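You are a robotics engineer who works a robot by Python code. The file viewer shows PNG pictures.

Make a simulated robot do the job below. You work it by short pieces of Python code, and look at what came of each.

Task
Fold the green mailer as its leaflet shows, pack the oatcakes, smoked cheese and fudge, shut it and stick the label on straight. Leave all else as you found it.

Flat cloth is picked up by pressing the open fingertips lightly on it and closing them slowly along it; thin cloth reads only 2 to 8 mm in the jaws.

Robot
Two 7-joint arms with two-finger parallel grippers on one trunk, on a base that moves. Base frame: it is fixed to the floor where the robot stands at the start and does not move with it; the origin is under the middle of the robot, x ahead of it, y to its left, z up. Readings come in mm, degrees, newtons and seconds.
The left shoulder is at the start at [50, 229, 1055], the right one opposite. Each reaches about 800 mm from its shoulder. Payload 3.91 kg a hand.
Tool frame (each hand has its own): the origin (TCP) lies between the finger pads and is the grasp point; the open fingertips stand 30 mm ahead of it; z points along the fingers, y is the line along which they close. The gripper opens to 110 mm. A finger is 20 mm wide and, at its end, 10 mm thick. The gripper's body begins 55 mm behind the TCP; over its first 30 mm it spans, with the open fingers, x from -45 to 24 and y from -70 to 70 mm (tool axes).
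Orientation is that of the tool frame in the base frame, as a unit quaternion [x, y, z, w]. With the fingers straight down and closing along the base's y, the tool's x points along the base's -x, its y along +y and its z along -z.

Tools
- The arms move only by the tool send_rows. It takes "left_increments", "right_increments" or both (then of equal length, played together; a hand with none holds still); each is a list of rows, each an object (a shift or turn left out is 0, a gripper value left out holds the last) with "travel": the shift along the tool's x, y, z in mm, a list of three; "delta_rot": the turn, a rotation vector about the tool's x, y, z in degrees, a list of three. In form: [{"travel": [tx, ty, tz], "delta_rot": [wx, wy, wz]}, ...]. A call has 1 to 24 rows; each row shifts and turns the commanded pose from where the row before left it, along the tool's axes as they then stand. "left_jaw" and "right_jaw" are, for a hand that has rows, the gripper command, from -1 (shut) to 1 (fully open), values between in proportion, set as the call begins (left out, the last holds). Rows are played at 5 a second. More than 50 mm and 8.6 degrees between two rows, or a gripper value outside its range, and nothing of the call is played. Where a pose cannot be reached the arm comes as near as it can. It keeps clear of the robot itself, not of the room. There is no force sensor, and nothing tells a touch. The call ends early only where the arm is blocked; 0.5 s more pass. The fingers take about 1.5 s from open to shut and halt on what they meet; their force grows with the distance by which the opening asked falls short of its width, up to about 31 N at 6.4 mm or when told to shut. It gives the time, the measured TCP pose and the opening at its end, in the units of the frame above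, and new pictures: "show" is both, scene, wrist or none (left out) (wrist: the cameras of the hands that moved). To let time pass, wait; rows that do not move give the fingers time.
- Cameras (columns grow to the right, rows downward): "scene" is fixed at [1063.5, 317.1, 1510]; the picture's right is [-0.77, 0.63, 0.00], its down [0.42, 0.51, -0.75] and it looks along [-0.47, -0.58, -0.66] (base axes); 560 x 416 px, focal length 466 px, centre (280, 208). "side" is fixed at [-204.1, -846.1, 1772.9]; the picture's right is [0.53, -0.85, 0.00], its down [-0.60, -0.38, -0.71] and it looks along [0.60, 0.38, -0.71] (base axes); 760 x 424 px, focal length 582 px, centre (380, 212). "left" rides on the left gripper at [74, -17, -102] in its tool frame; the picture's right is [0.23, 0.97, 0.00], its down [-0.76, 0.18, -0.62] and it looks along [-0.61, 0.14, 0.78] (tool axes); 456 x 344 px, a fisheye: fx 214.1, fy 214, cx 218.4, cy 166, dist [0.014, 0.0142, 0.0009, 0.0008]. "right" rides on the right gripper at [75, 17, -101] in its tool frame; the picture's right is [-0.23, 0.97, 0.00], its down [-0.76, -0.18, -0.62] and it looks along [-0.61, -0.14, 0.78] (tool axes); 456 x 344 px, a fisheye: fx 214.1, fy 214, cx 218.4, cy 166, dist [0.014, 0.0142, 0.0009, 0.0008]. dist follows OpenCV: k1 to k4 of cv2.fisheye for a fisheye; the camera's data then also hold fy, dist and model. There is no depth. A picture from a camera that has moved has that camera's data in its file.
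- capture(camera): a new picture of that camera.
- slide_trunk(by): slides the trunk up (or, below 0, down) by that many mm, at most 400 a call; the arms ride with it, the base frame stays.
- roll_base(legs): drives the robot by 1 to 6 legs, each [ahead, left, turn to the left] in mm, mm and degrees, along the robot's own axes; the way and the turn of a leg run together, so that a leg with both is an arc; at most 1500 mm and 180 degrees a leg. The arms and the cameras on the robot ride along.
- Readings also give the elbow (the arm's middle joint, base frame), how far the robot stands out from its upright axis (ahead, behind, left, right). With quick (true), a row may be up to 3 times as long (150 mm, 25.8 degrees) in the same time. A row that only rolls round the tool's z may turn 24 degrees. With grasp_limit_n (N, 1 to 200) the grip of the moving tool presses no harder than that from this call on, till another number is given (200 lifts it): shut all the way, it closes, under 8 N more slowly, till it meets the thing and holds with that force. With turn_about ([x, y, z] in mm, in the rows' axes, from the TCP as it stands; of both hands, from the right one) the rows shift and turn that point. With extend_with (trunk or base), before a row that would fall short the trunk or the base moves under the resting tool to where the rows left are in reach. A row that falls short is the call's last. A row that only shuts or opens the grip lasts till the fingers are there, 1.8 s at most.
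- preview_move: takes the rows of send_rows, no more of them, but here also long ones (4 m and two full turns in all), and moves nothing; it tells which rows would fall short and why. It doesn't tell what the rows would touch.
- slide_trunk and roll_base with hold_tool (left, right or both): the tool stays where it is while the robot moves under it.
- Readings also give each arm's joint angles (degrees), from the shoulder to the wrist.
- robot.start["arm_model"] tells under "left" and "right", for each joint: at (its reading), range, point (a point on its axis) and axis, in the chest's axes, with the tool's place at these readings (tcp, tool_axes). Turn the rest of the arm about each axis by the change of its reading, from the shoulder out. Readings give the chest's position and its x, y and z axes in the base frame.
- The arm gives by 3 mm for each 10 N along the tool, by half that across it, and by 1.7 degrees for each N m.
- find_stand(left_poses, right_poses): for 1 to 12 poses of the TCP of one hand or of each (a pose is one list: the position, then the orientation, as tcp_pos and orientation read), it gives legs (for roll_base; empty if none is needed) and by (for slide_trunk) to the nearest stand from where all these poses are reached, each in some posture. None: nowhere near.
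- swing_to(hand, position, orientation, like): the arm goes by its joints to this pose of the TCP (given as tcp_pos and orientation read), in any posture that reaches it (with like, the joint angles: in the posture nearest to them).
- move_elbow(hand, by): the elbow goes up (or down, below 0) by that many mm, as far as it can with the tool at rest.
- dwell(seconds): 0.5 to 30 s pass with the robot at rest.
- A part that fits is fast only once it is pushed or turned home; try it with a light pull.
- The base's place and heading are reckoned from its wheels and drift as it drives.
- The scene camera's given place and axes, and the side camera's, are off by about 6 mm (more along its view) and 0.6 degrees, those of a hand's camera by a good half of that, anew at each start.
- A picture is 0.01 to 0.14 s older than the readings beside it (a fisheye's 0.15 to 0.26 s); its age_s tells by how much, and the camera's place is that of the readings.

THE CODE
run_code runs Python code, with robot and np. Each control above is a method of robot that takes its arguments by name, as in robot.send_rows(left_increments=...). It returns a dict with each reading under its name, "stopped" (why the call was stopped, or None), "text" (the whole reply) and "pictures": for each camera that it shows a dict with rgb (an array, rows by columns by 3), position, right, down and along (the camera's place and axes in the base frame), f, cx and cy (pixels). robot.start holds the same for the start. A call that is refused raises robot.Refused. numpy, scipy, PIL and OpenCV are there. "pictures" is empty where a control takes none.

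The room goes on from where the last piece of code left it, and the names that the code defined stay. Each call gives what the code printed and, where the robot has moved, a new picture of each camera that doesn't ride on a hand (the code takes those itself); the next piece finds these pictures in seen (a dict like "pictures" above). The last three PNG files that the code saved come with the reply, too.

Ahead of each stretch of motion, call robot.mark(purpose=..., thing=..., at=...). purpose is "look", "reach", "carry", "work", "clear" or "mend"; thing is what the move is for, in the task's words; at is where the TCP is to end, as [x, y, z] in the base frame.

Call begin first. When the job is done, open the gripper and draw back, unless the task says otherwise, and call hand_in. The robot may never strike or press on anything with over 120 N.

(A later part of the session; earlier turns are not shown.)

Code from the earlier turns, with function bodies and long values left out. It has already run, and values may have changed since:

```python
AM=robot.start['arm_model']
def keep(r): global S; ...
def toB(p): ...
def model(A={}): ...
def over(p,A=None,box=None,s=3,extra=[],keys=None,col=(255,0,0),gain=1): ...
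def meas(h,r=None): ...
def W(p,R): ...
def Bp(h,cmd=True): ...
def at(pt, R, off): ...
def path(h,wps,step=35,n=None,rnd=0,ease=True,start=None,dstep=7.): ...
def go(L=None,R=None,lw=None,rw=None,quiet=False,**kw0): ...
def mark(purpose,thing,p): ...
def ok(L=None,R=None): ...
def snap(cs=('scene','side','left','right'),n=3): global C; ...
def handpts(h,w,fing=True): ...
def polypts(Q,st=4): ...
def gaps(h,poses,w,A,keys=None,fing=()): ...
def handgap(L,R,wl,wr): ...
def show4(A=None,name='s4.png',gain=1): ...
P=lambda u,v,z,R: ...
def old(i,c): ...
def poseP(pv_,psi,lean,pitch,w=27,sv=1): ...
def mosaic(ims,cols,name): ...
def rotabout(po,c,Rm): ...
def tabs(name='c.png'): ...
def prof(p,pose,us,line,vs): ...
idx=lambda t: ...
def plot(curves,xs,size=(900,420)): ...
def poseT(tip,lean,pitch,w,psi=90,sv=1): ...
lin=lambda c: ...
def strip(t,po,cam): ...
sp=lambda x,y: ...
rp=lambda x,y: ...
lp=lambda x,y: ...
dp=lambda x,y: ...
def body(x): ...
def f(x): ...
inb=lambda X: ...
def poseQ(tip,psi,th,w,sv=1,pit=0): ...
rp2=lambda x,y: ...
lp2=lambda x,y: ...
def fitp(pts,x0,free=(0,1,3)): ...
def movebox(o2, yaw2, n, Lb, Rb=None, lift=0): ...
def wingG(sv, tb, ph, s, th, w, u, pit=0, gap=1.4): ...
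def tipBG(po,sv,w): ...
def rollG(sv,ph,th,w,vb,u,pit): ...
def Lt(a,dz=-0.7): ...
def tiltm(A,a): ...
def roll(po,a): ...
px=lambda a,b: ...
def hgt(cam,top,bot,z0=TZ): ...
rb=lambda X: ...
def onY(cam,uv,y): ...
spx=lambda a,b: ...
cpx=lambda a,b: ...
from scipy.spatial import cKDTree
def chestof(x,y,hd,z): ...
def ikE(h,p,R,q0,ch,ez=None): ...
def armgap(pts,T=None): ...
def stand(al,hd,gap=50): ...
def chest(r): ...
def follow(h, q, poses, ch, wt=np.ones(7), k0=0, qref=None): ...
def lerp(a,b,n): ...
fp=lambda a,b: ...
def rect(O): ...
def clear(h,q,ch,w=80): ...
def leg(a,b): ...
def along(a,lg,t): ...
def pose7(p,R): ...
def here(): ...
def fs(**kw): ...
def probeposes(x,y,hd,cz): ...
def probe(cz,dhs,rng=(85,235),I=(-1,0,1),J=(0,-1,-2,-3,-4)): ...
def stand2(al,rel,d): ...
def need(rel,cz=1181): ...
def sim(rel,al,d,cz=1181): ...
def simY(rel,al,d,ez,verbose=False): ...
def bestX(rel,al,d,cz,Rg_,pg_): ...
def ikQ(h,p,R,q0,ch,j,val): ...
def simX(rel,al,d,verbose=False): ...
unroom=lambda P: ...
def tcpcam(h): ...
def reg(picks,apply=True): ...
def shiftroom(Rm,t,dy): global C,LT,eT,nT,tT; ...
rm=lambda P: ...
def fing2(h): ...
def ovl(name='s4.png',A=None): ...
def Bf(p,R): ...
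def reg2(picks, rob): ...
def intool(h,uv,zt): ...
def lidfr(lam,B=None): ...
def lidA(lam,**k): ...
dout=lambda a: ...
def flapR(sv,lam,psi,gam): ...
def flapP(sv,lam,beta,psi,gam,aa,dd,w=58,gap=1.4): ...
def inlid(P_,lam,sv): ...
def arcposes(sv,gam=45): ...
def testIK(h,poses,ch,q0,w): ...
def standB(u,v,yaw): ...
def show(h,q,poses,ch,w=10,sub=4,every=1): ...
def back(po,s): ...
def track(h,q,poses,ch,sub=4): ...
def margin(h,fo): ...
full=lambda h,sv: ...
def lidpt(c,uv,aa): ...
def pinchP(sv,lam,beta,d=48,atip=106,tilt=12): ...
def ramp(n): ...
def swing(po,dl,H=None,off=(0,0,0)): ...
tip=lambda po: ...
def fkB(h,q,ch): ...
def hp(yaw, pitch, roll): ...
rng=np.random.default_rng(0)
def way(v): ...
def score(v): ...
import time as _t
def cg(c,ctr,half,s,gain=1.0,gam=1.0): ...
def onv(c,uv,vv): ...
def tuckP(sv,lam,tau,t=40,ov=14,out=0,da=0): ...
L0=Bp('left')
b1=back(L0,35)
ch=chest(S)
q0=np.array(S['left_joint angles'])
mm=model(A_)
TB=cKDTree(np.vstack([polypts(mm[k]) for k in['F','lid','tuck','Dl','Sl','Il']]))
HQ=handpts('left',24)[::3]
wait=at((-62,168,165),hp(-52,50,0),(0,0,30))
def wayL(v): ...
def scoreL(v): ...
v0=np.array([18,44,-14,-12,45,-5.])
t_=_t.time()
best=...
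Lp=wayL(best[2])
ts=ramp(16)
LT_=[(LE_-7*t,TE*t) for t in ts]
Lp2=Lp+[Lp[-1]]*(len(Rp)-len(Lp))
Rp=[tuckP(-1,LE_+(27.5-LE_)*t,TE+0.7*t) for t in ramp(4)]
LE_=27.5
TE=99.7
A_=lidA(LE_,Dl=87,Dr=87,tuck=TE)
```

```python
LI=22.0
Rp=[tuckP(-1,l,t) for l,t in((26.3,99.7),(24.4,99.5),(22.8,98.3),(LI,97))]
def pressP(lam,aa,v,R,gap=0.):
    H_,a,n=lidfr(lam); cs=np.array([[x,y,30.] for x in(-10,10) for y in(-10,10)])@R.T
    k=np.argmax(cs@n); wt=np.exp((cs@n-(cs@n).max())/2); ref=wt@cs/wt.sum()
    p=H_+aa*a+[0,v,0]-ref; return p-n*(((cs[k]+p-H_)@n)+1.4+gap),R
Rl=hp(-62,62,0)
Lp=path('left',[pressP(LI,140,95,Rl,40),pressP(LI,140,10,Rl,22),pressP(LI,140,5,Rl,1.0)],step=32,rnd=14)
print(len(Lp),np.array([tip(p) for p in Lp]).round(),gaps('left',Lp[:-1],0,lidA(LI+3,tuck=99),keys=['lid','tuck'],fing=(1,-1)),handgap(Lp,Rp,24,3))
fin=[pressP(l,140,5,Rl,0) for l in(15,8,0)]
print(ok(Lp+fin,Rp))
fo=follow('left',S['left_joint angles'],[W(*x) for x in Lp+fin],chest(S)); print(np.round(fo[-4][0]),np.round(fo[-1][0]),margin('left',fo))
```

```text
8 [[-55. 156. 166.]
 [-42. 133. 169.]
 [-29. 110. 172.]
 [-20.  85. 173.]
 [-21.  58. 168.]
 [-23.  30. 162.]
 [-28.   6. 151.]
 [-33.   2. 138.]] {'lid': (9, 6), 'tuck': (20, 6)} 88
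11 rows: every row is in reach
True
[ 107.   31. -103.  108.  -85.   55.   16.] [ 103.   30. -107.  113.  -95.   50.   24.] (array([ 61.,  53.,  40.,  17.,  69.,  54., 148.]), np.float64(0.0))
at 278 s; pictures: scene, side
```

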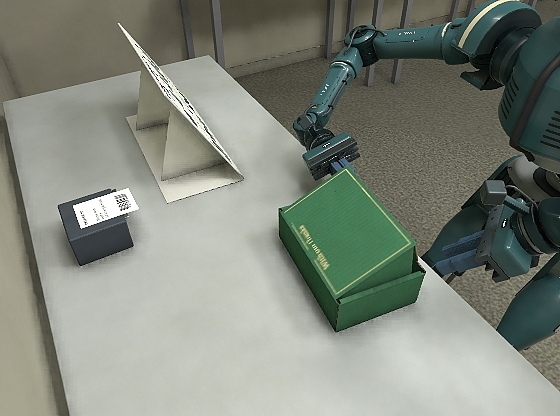

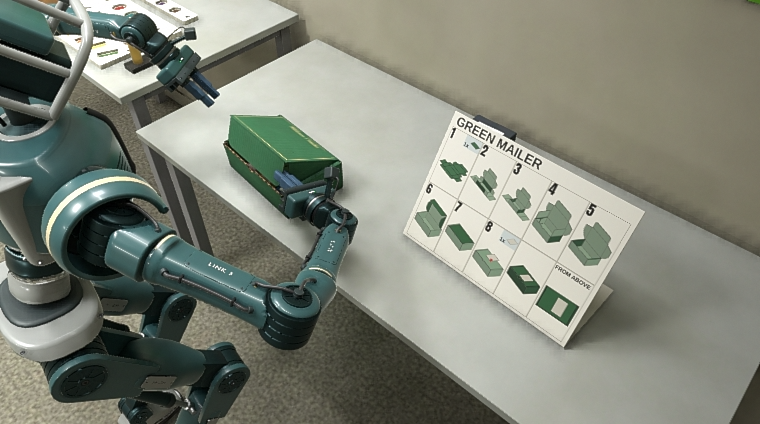

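```python
assert ok(None,Rp)
go(None,Rp); LE_=LI; TE=97
A_=lidA(LE_,Dl=88,Dr=88,tuck=TE); snap()
mosaic([cg('left',(300,70),(85,70),6,1.1,0.8),cg('side',(265,170),(50,55),8,1.1,0.8),over(C['scene'],A_,(270,150,450,340),4,keys=['F','tuck','lid','Sl','B']),over(C['right'],A_,None,2,keys=['F','tuck','lid','Sr','Dr'],gain=1.3)],2,'a.png')
```

```text
4 rows: every row is in reach
left at [-73.6 183.3 188.5] err [0.3 0.1 0.5] rot [ 0.   0.1 -0.1] w 24.3 q [ 108.   72. -102.  129.  -86.   51.    7.]
right at [ -74.  -126.2   99.7] err [ 0.2 -0.2  0.1] rot [ 0.2 -0.1 -0.1] w 2.1 q [ 56.  60. -82.  98.  -5.  53. -99.]
t 279.4 stopped None chest [135.8, 59.0, 1095.7]
at 279 s; pictures: scene, side, a.png
```

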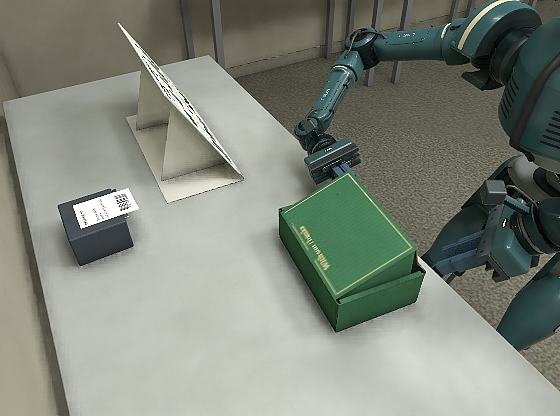

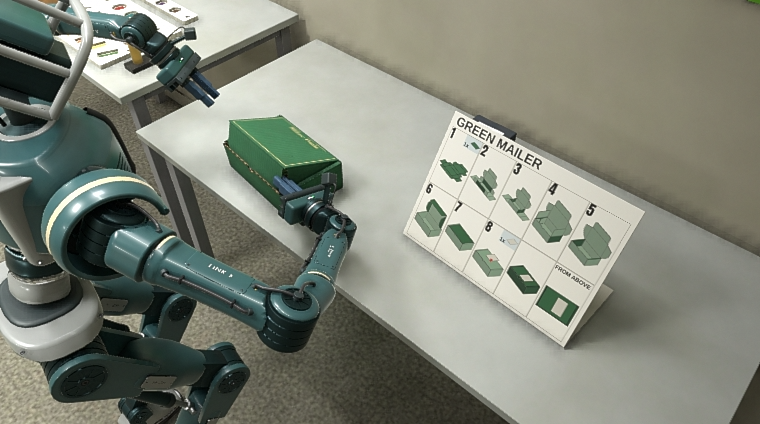

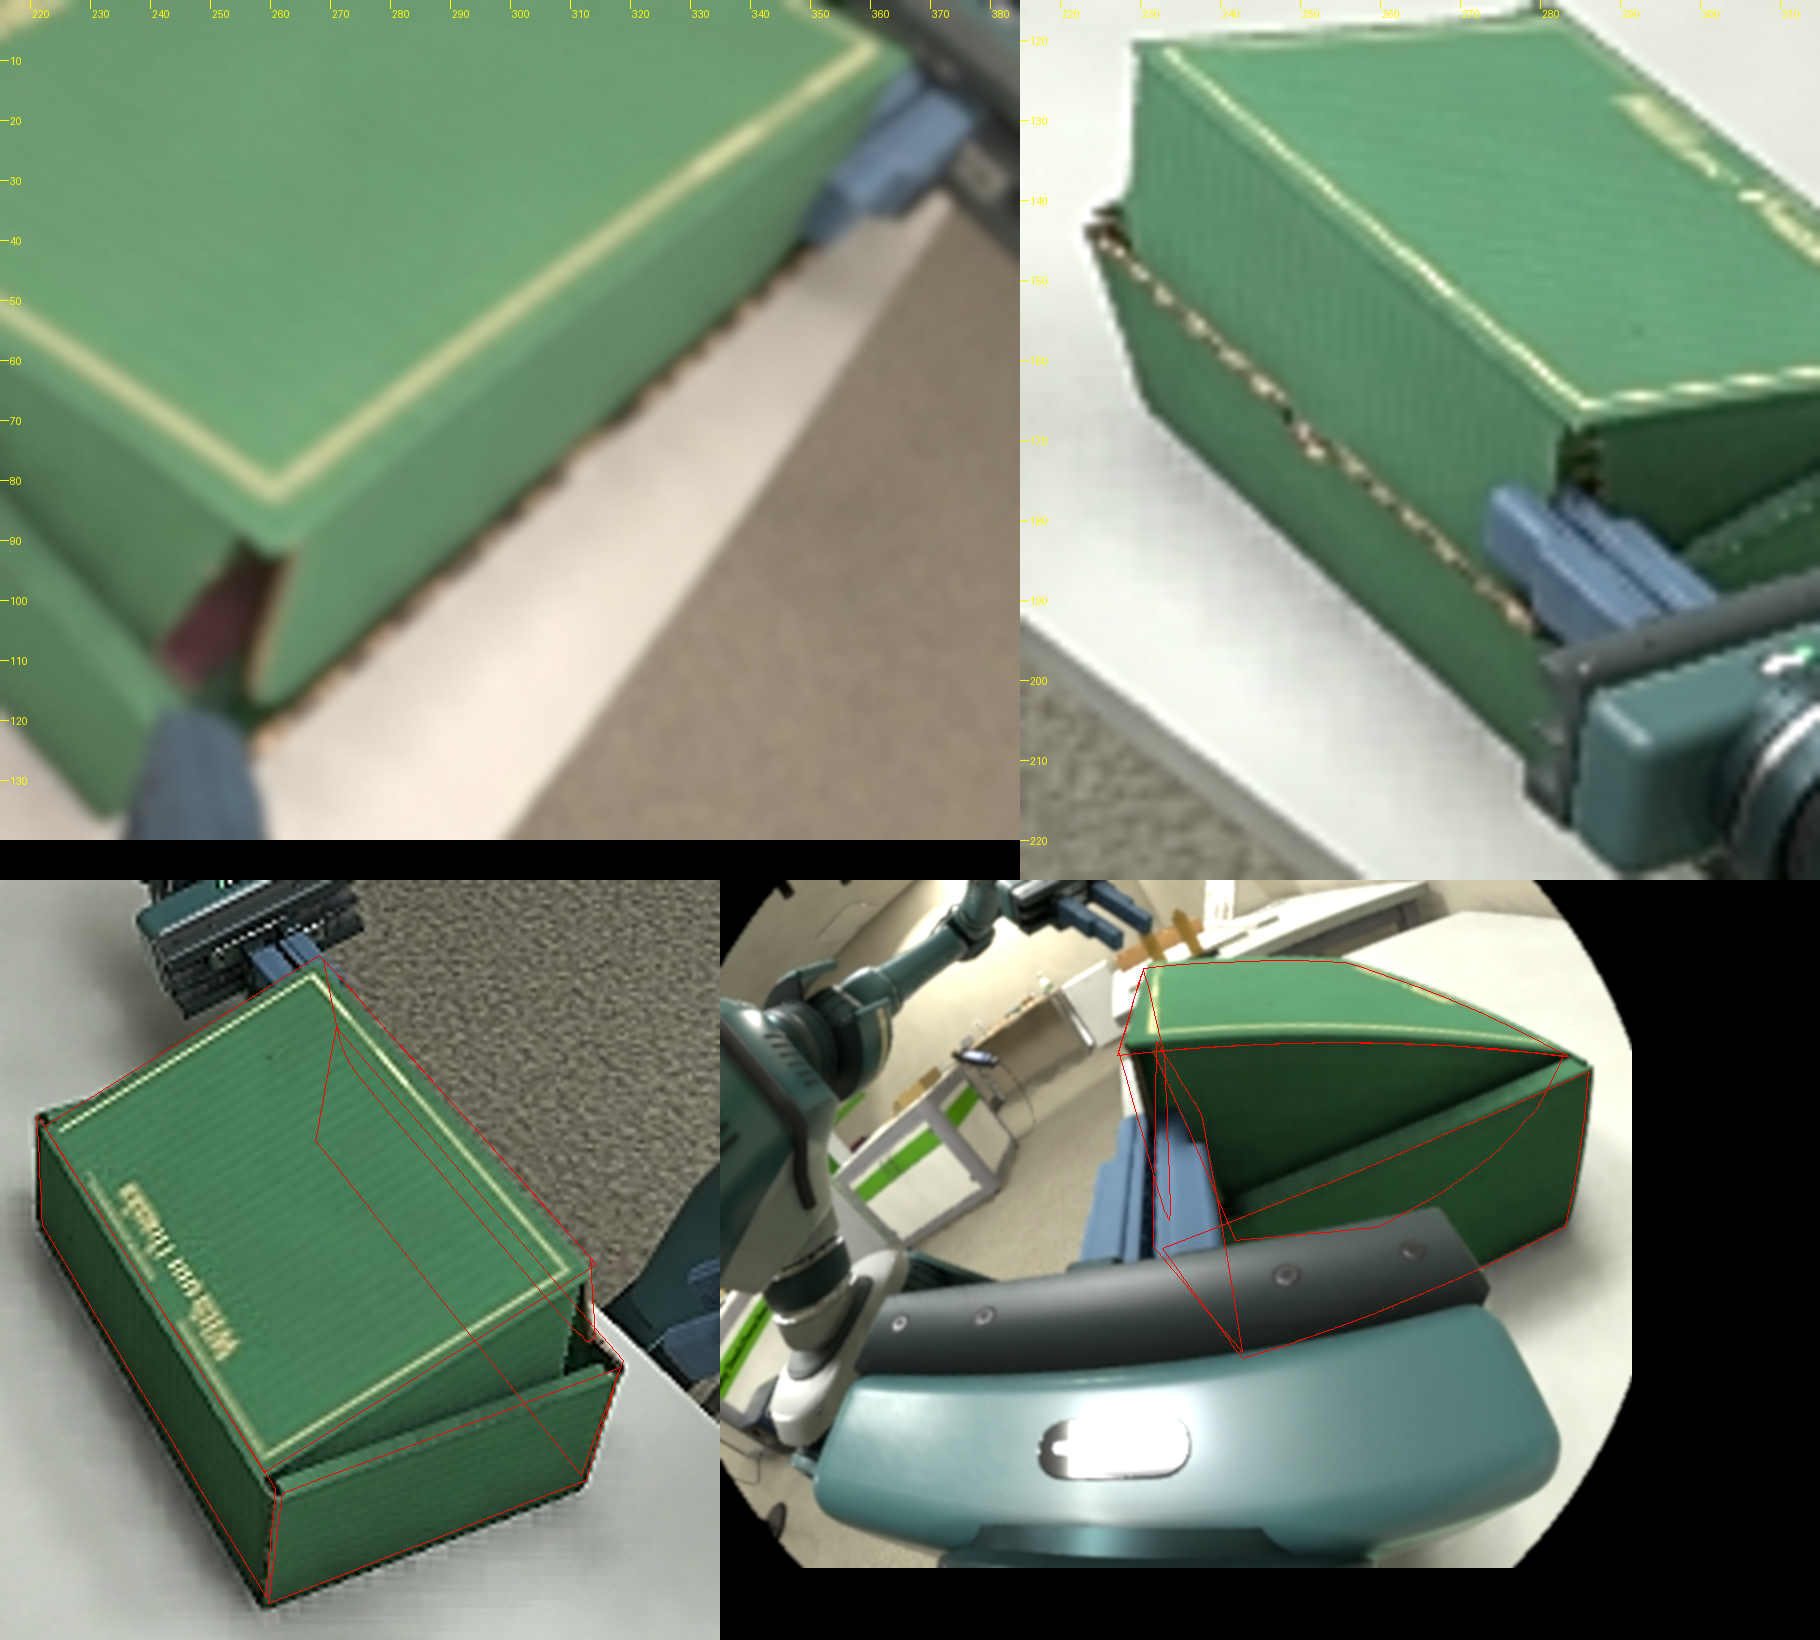

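```python
Lp=path('left',[pressP(LI,140,95,Rl,40),pressP(LI,140,12,Rl,24),pressP(LI,140,5,Rl,2.2)],step=32,rnd=14)
assert ok(Lp)
mark('reach','green mailer: top of the lid',Lp[-1][0])
go(Lp,lw=0)
snap(); show4(A_)
```

```text
8 rows: every row is in reach
left at [-38.9  14.1 164.6] err [ 0.2  0.1 -1.3] rot [ 0.1  0.3 -0.1] w 0.0 q [ 108.   30. -104.  108.  -84.   54.   16.]
right at [ -74.  -126.    99.8] err [0.2 0.  0.2] rot [ 0.2  0.3 -0.1] w 2.1 q [ 57.  60. -82.  98.  -5.  53. -99.]
t 281.5 stopped None chest [135.9, 59.1, 1095.8]
at 281 s; pictures: scene, side, s4.png
```

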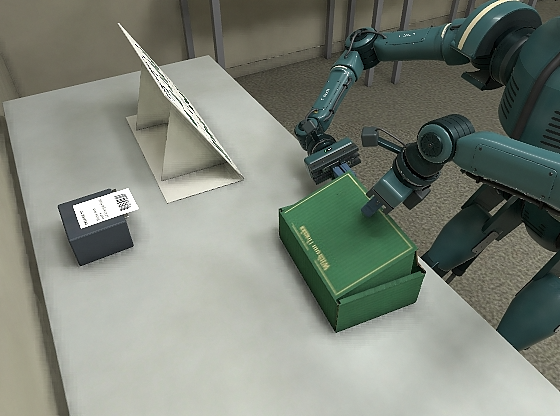

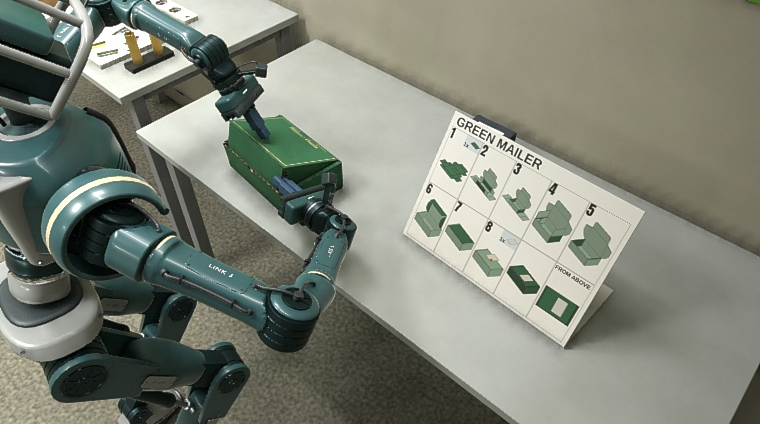

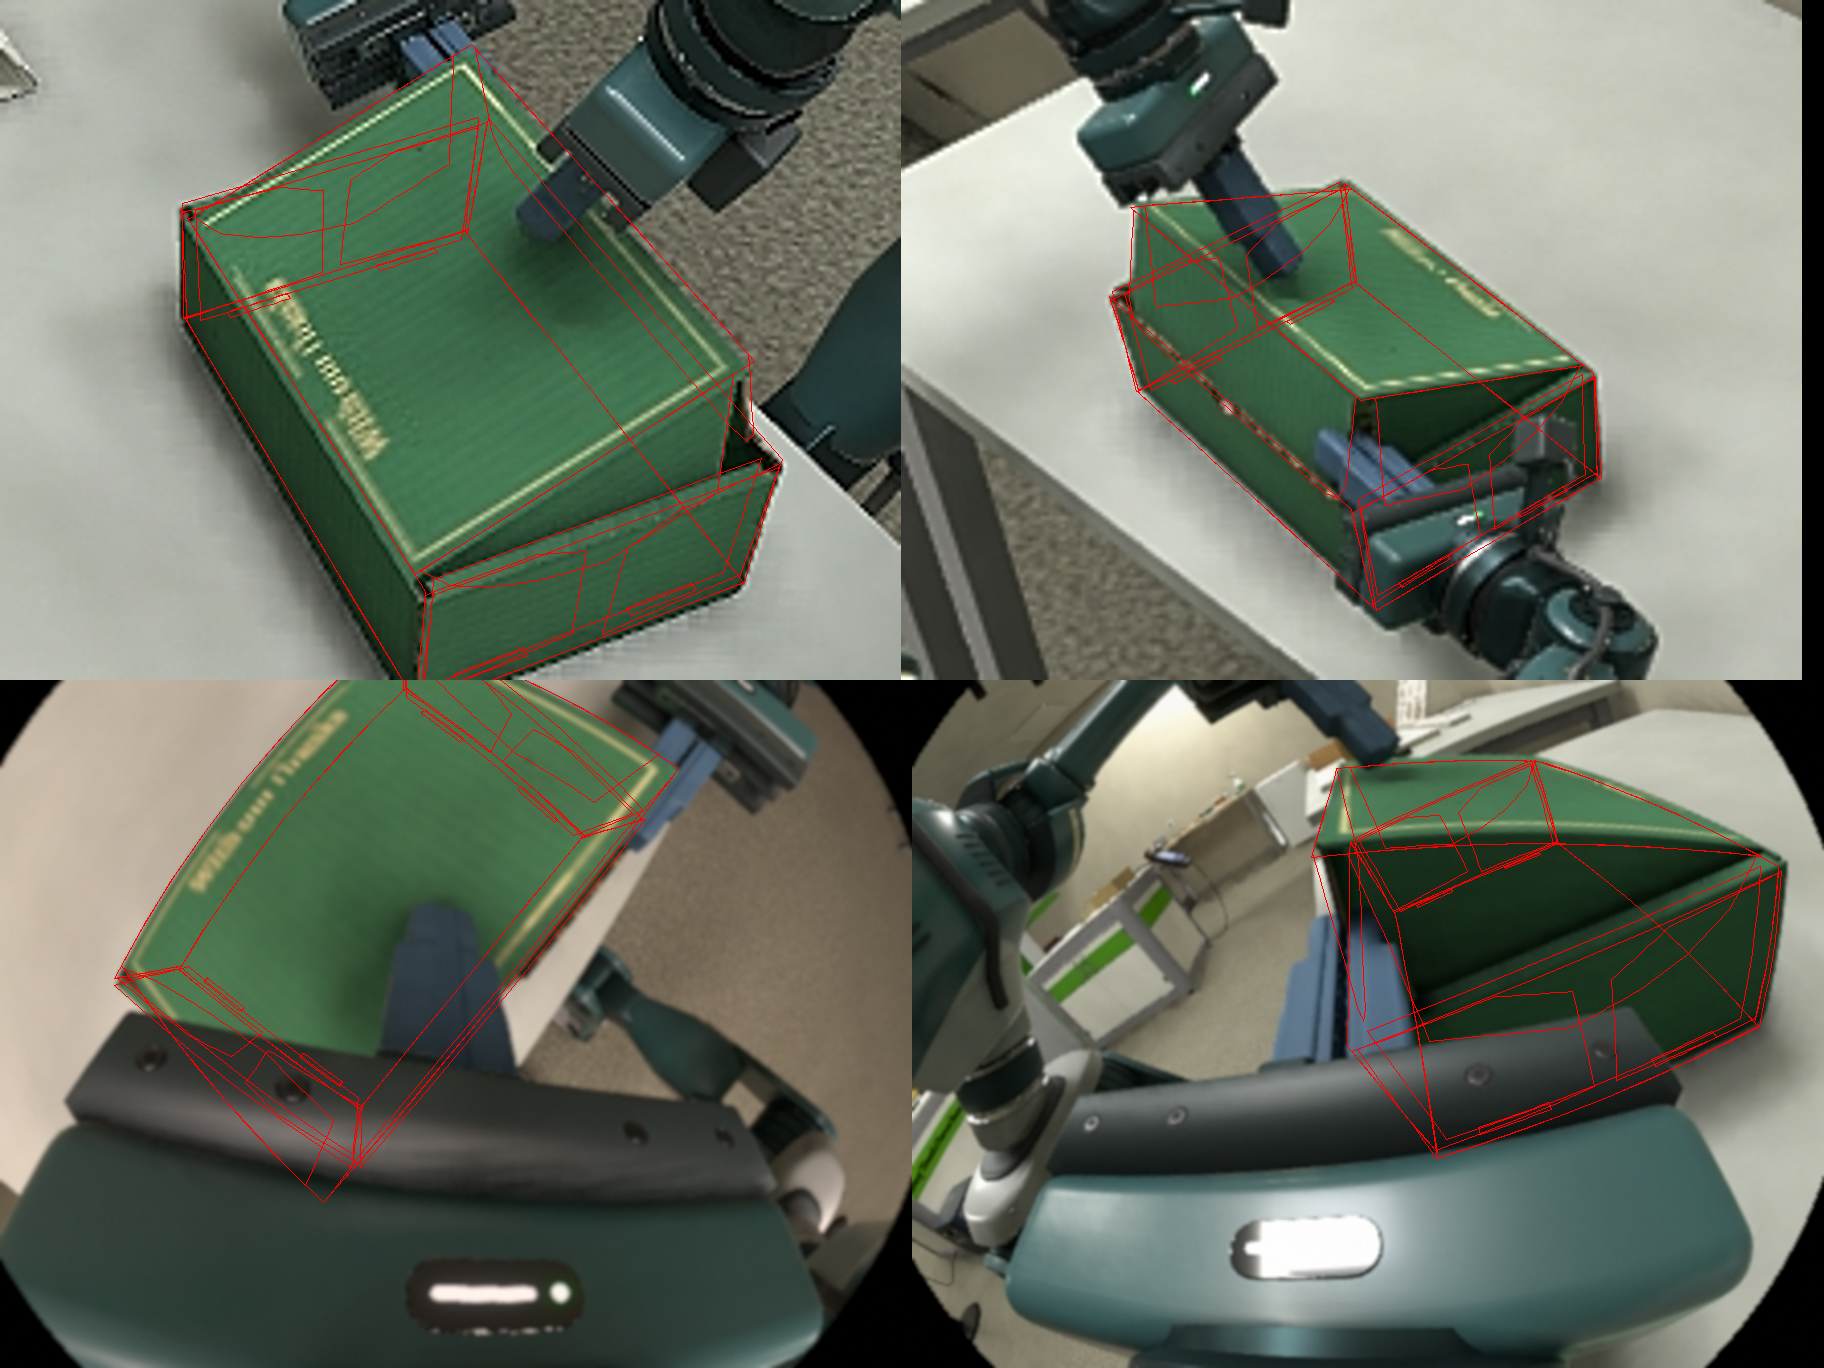

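```python
p,R=meas('left'); cs=np.array([[-10,-10,30],[10,-10,30],[10,10,30],[-10,10,30],[-10,-10,30.]])@R.T+p
mosaic([over(C['right'],None,(190,0,270,70),11,extra=[cs],gain=1.3),over(C['side'],None,(250,115,290,155),19,extra=[cs],gain=1.3)],2,'a.png')
print(toB(cs))
H_,a_,n_=lidfr(LI); print([(round((c-H_)@a_),round((c-H_)@n_,1)) for c in toB(cs)])
for uv,vv in(((215.5,76),-109),((203,84),-114),((250,76),-109)): P_=onv('right',uv,vv); print(round((P_-H_)@a_,1),round((P_-H_)@n_,1))
```

```text
[[-27.7  14.2 133.4]
 [-19.4  -1.4 142.7]
 [-37.1 -10.8 142.7]
 [-45.4   4.9 133.4]
 [-27.7  14.2 133.4]]
[(124, np.float64(-9.0)), (119, np.float64(-20.8)), (136, np.float64(-14.2)), (140, np.float64(-2.5)), (124, np.float64(-9.0))]
150.6 -5.2
157.7 -2.7
131.2 -3.4
at 281 s; pictures: a.png
```

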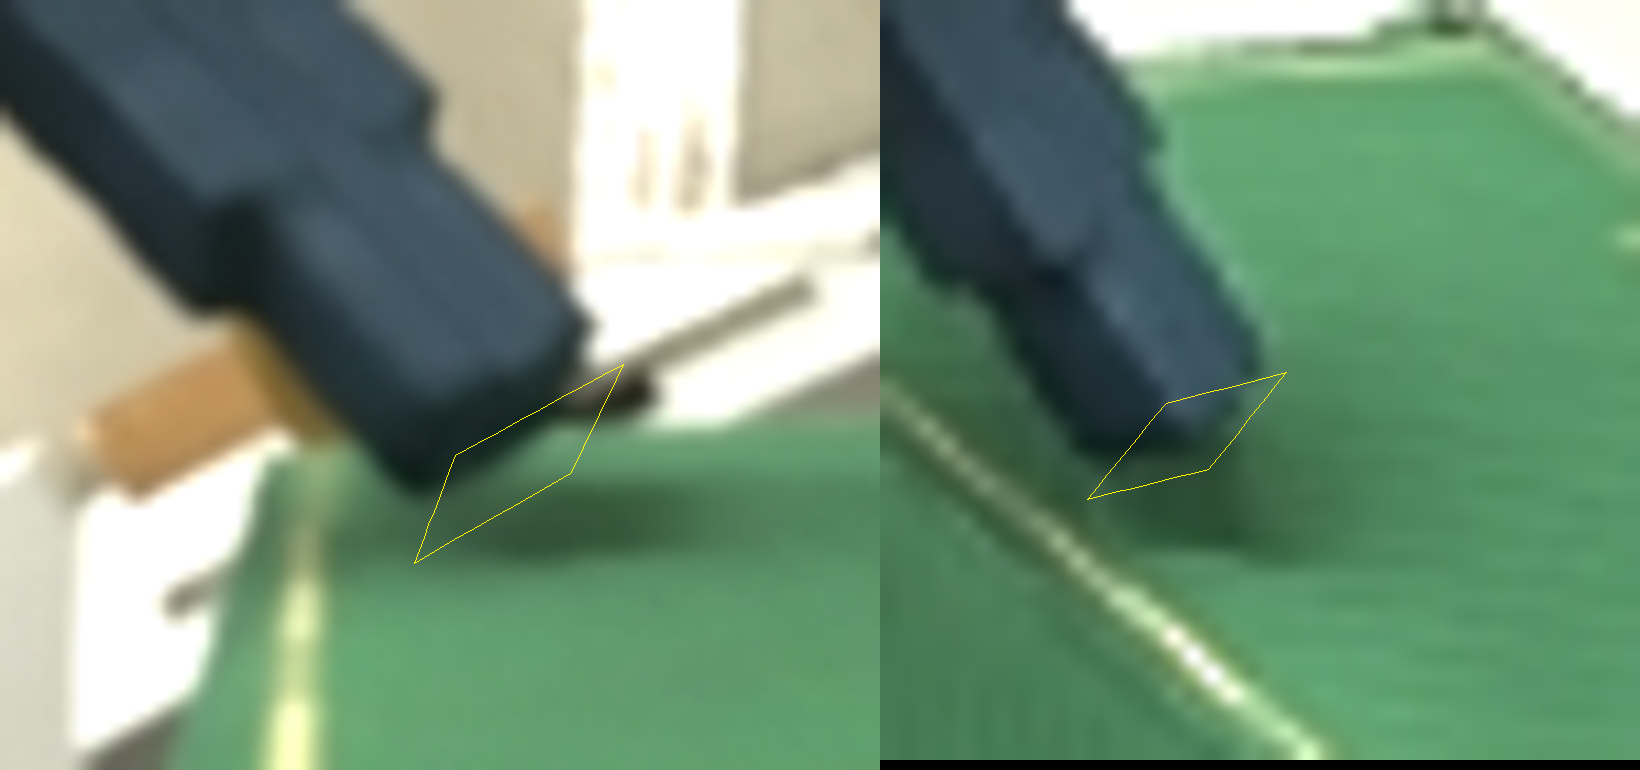

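```python
go([pressP(LI,140,5,Rl,-2.3)])
mark('clear','green mailer: tuck flap',tuckP(-1,LI,96,out=45)[0])
go(None,[tuckP(-1,LI,96,da=0.8)],rw=9)
Rp=[tuckP(-1,LI,96,da=0.8,out=o_) for o_ in(8,24,40)]
assert ok(None,Rp)
go(None,Rp)
snap(); show4(A_)
```

```text
left at [-41.   15.4 161.2] err [-0.2  1.4 -0.5] rot [ 0.1 -0.   0.1] w 0.0 q [ 108.   31. -104.  108.  -85.   54.   17.]
right at [ -74.1 -126.    99.3] err [ 0.1  0.  -0.3] rot [ 0.2  0.1 -0.1] w 2.1 q [ 56.  60. -82.  98.  -5.  53. -99.]
t 282.2 stopped None chest [136.0, 59.1, 1095.8]
left at [-40.9  14.3 162.1] err [-0.1  0.3  0.4] rot [ 0.2  0.2 -0. ] w 0.0 q [ 108.   31. -104.  109.  -85.   54.   16.]
right at [ -75.6 -126.6   99.6] err [ 0.  -0.6 -0.5] rot [ 0.  -0.1 -0.1] w 8.8 q [ 57.  60. -82.  99.  -5.  52. -98.]
t 283.5 stopped None chest [135.7, 59.0, 1095.8]
3 rows: every row is in reach
left at [-40.8  14.6 161.8] err [0.  0.5 0.1] rot [ 0.2  0.2 -0. ] w 0.0 q [ 108.   31. -104.  108.  -85.   54.   16.]
right at [ -76.5 -166.7   99.8] err [-0.9 -0.7 -0.3] rot [-0.1 -0.1 -0. ] w 8.3 q [ 56.  64. -81.  96.  -5.  59. -98.]
t 284.7 stopped None chest [135.7, 59.0, 1095.8]
at 285 s; pictures: scene, side, s4.png
```

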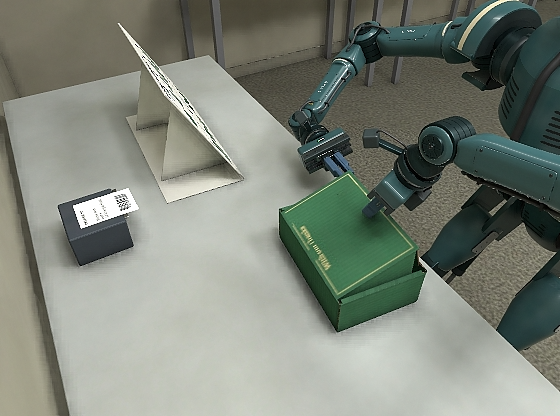

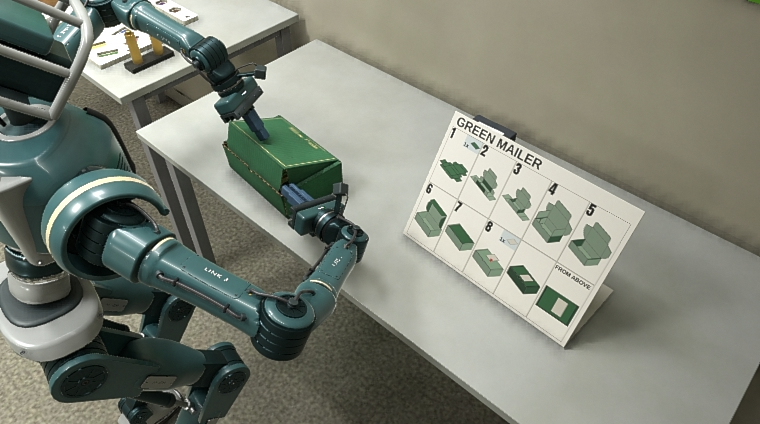

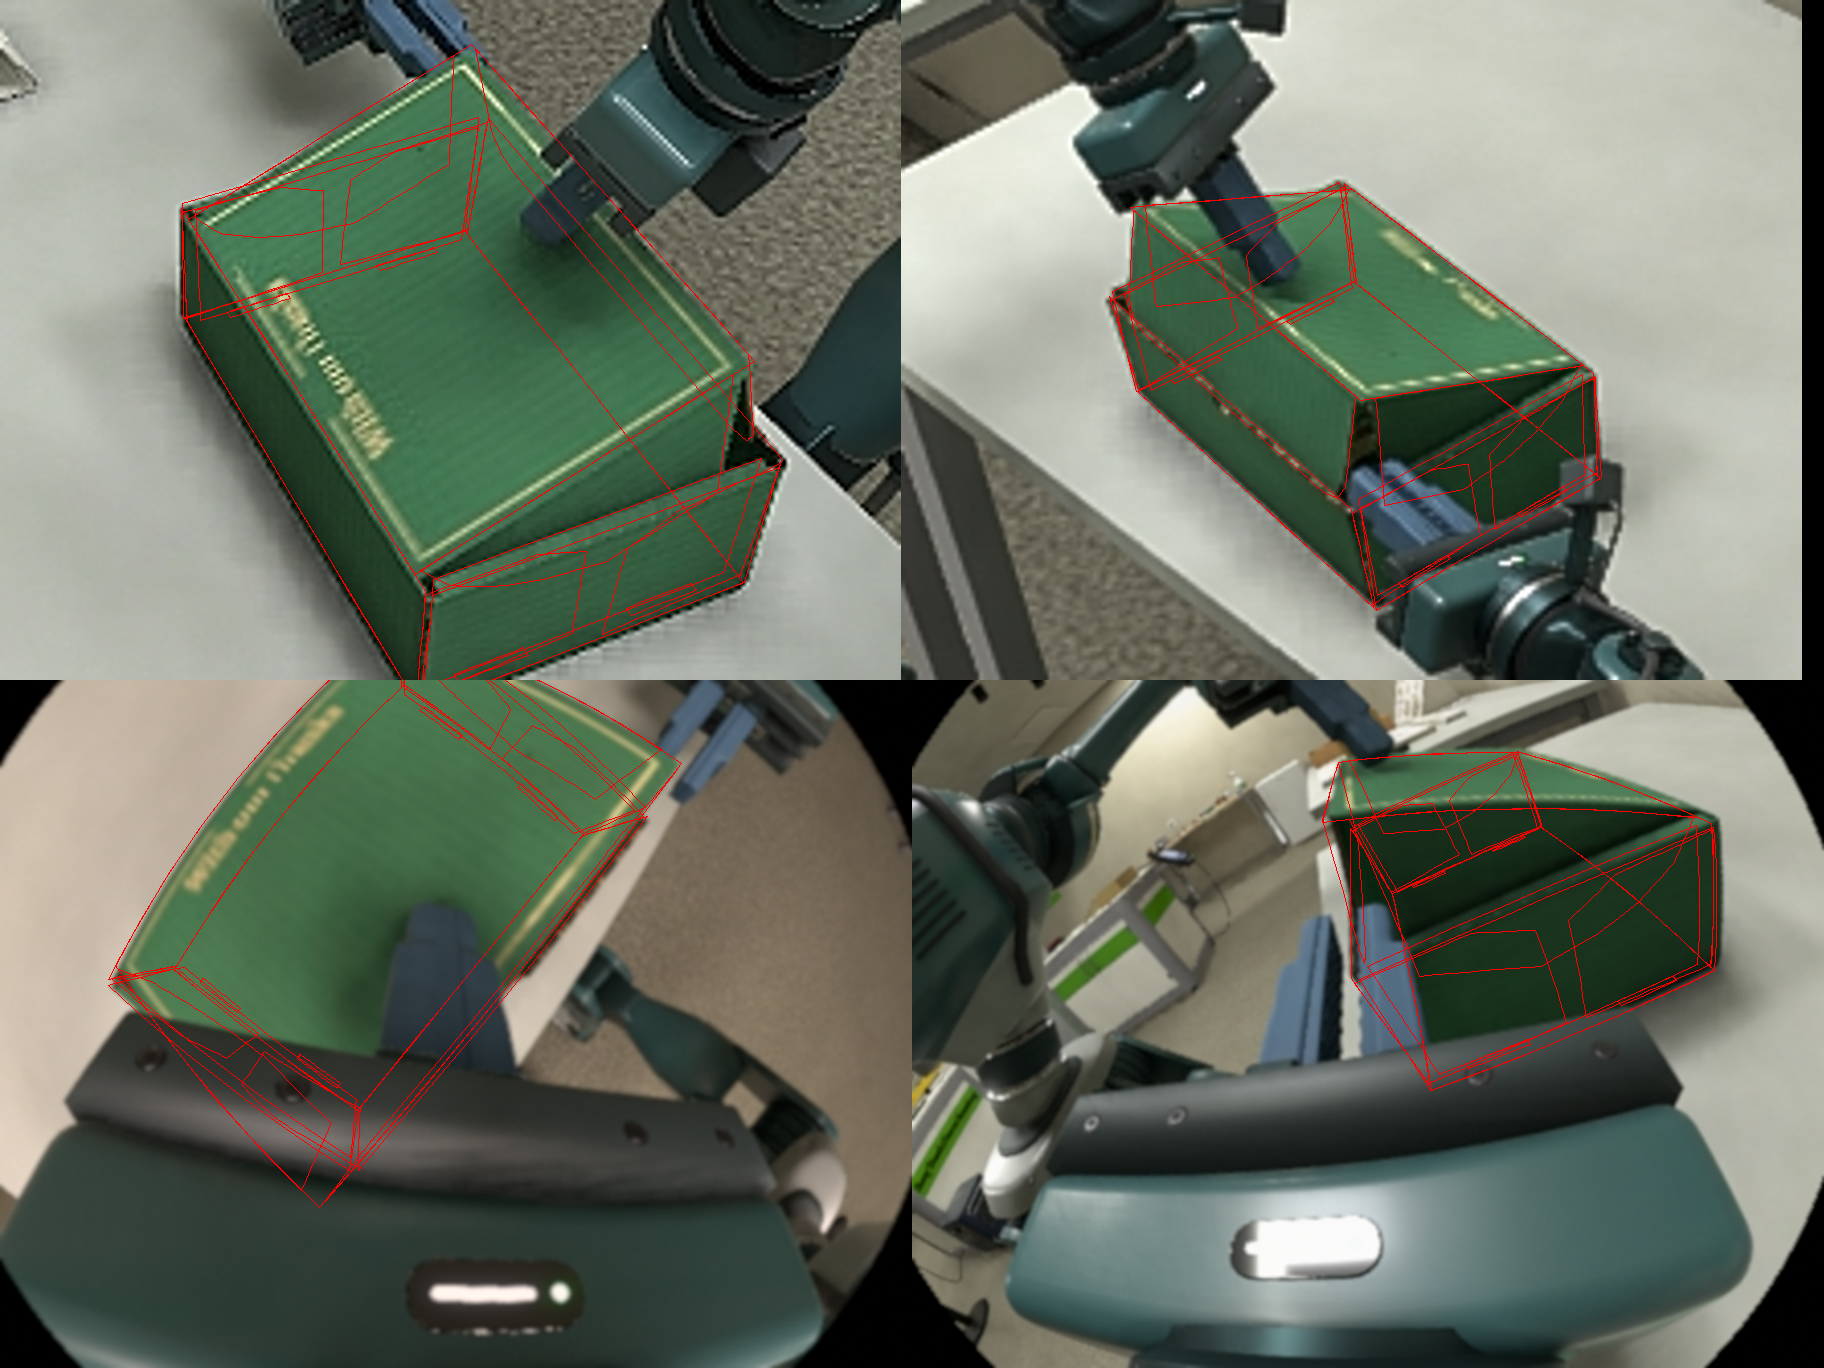

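```python
Lp=[pressP(LI*(1-t),140,5,Rl,-2.3-2.2*min(1,3*t)) for t in ramp(7)]
assert ok(Lp)
mark('work','green mailer: push the lid shut',Lp[-1][0])
go(Lp)
A_=lidA(0,Dl=90,Dr=90,tuck=88); snap(); show4(A_)
```

```text
7 rows: every row is in reach
left at [-60.6   9.7 107.1] err [-1.6 -0.1  0.3] rot [ 0.2 -0.  -0.1] w 0.0 q [ 103.   30. -108.  113.  -96.   49.   24.]
right at [ -76.7 -166.4   99.9] err [-1.  -0.4 -0.2] rot [-0.  -0.1 -0.2] w 8.3 q [ 56.  64. -81.  96.  -5.  59. -98.]
t 286.4 stopped None chest [135.9, 59.1, 1095.8]
at 286 s; pictures: scene, side, s4.png
```

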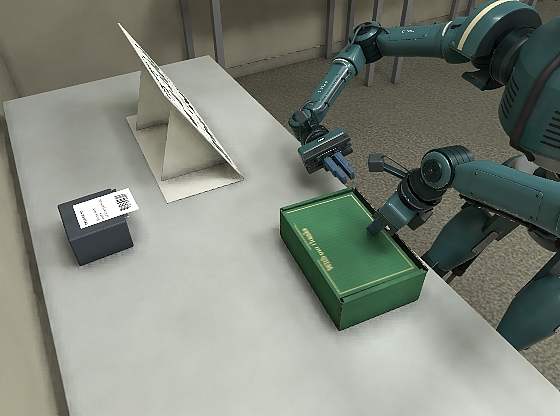

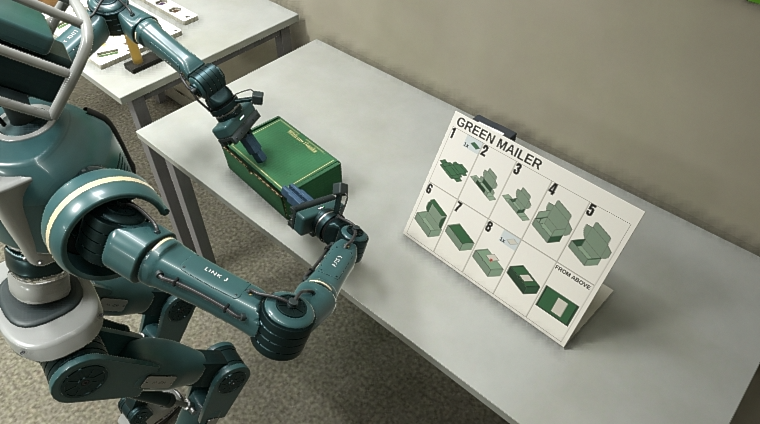

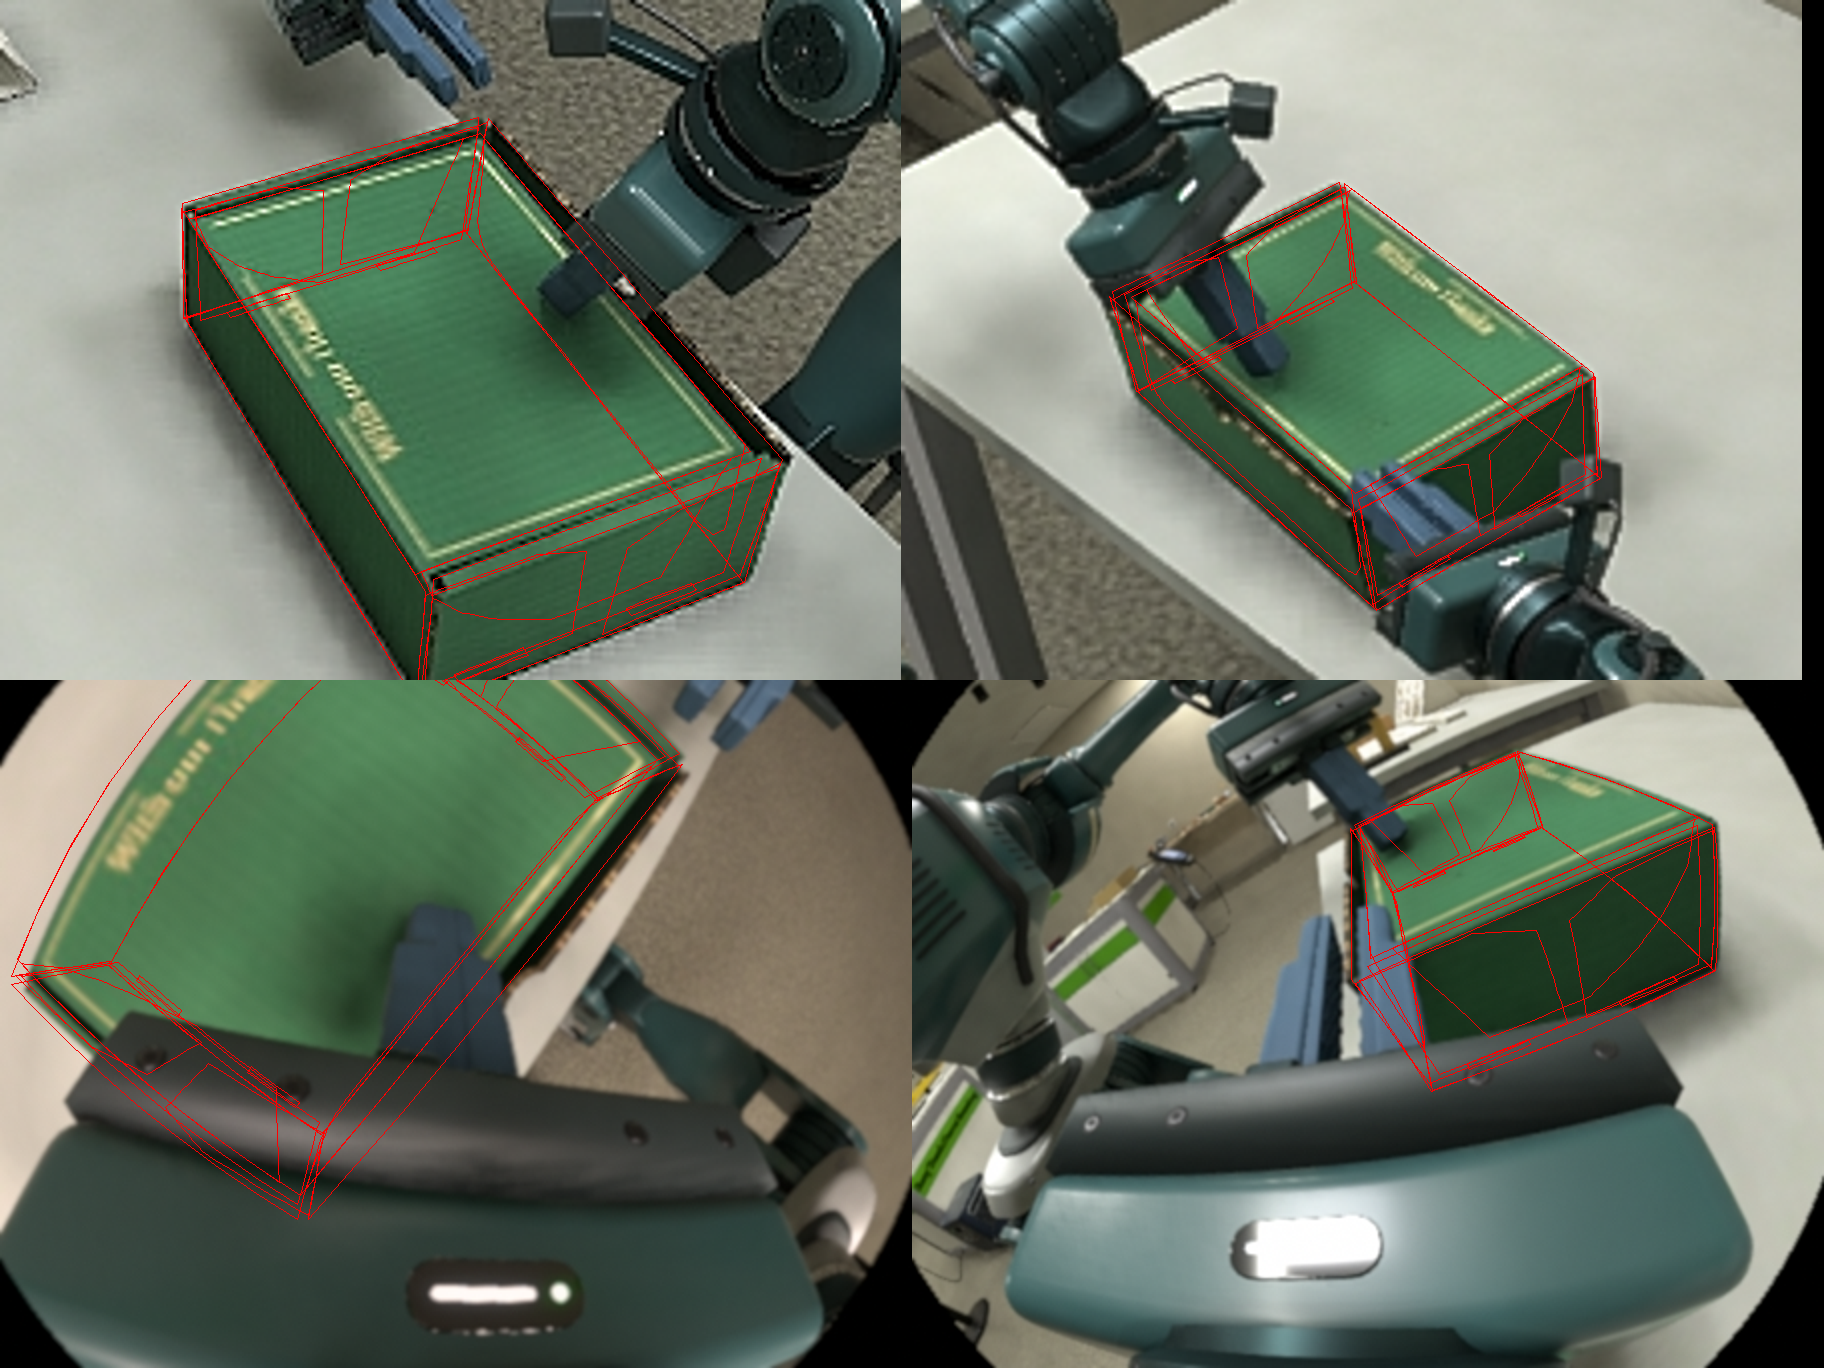

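```python
mosaic([cg('scene',(355,255),(80,80),7,1.2,0.8),cg('right',(310,115),(105,85),5,1.2,0.7)],2,'a.png')
mosaic([cg('scene',(410,265),(25,22),18,1.3,0.7),cg('scene',(350,198),(25,22),18,1.3,0.7),cg('side',(240,150),(25,22),18,1.3,0.7),cg('left',(320,50),(45,40),10,1.3,0.7)],2,'b.png')
```

```text
at 286 s; pictures: a.png, b.png
```

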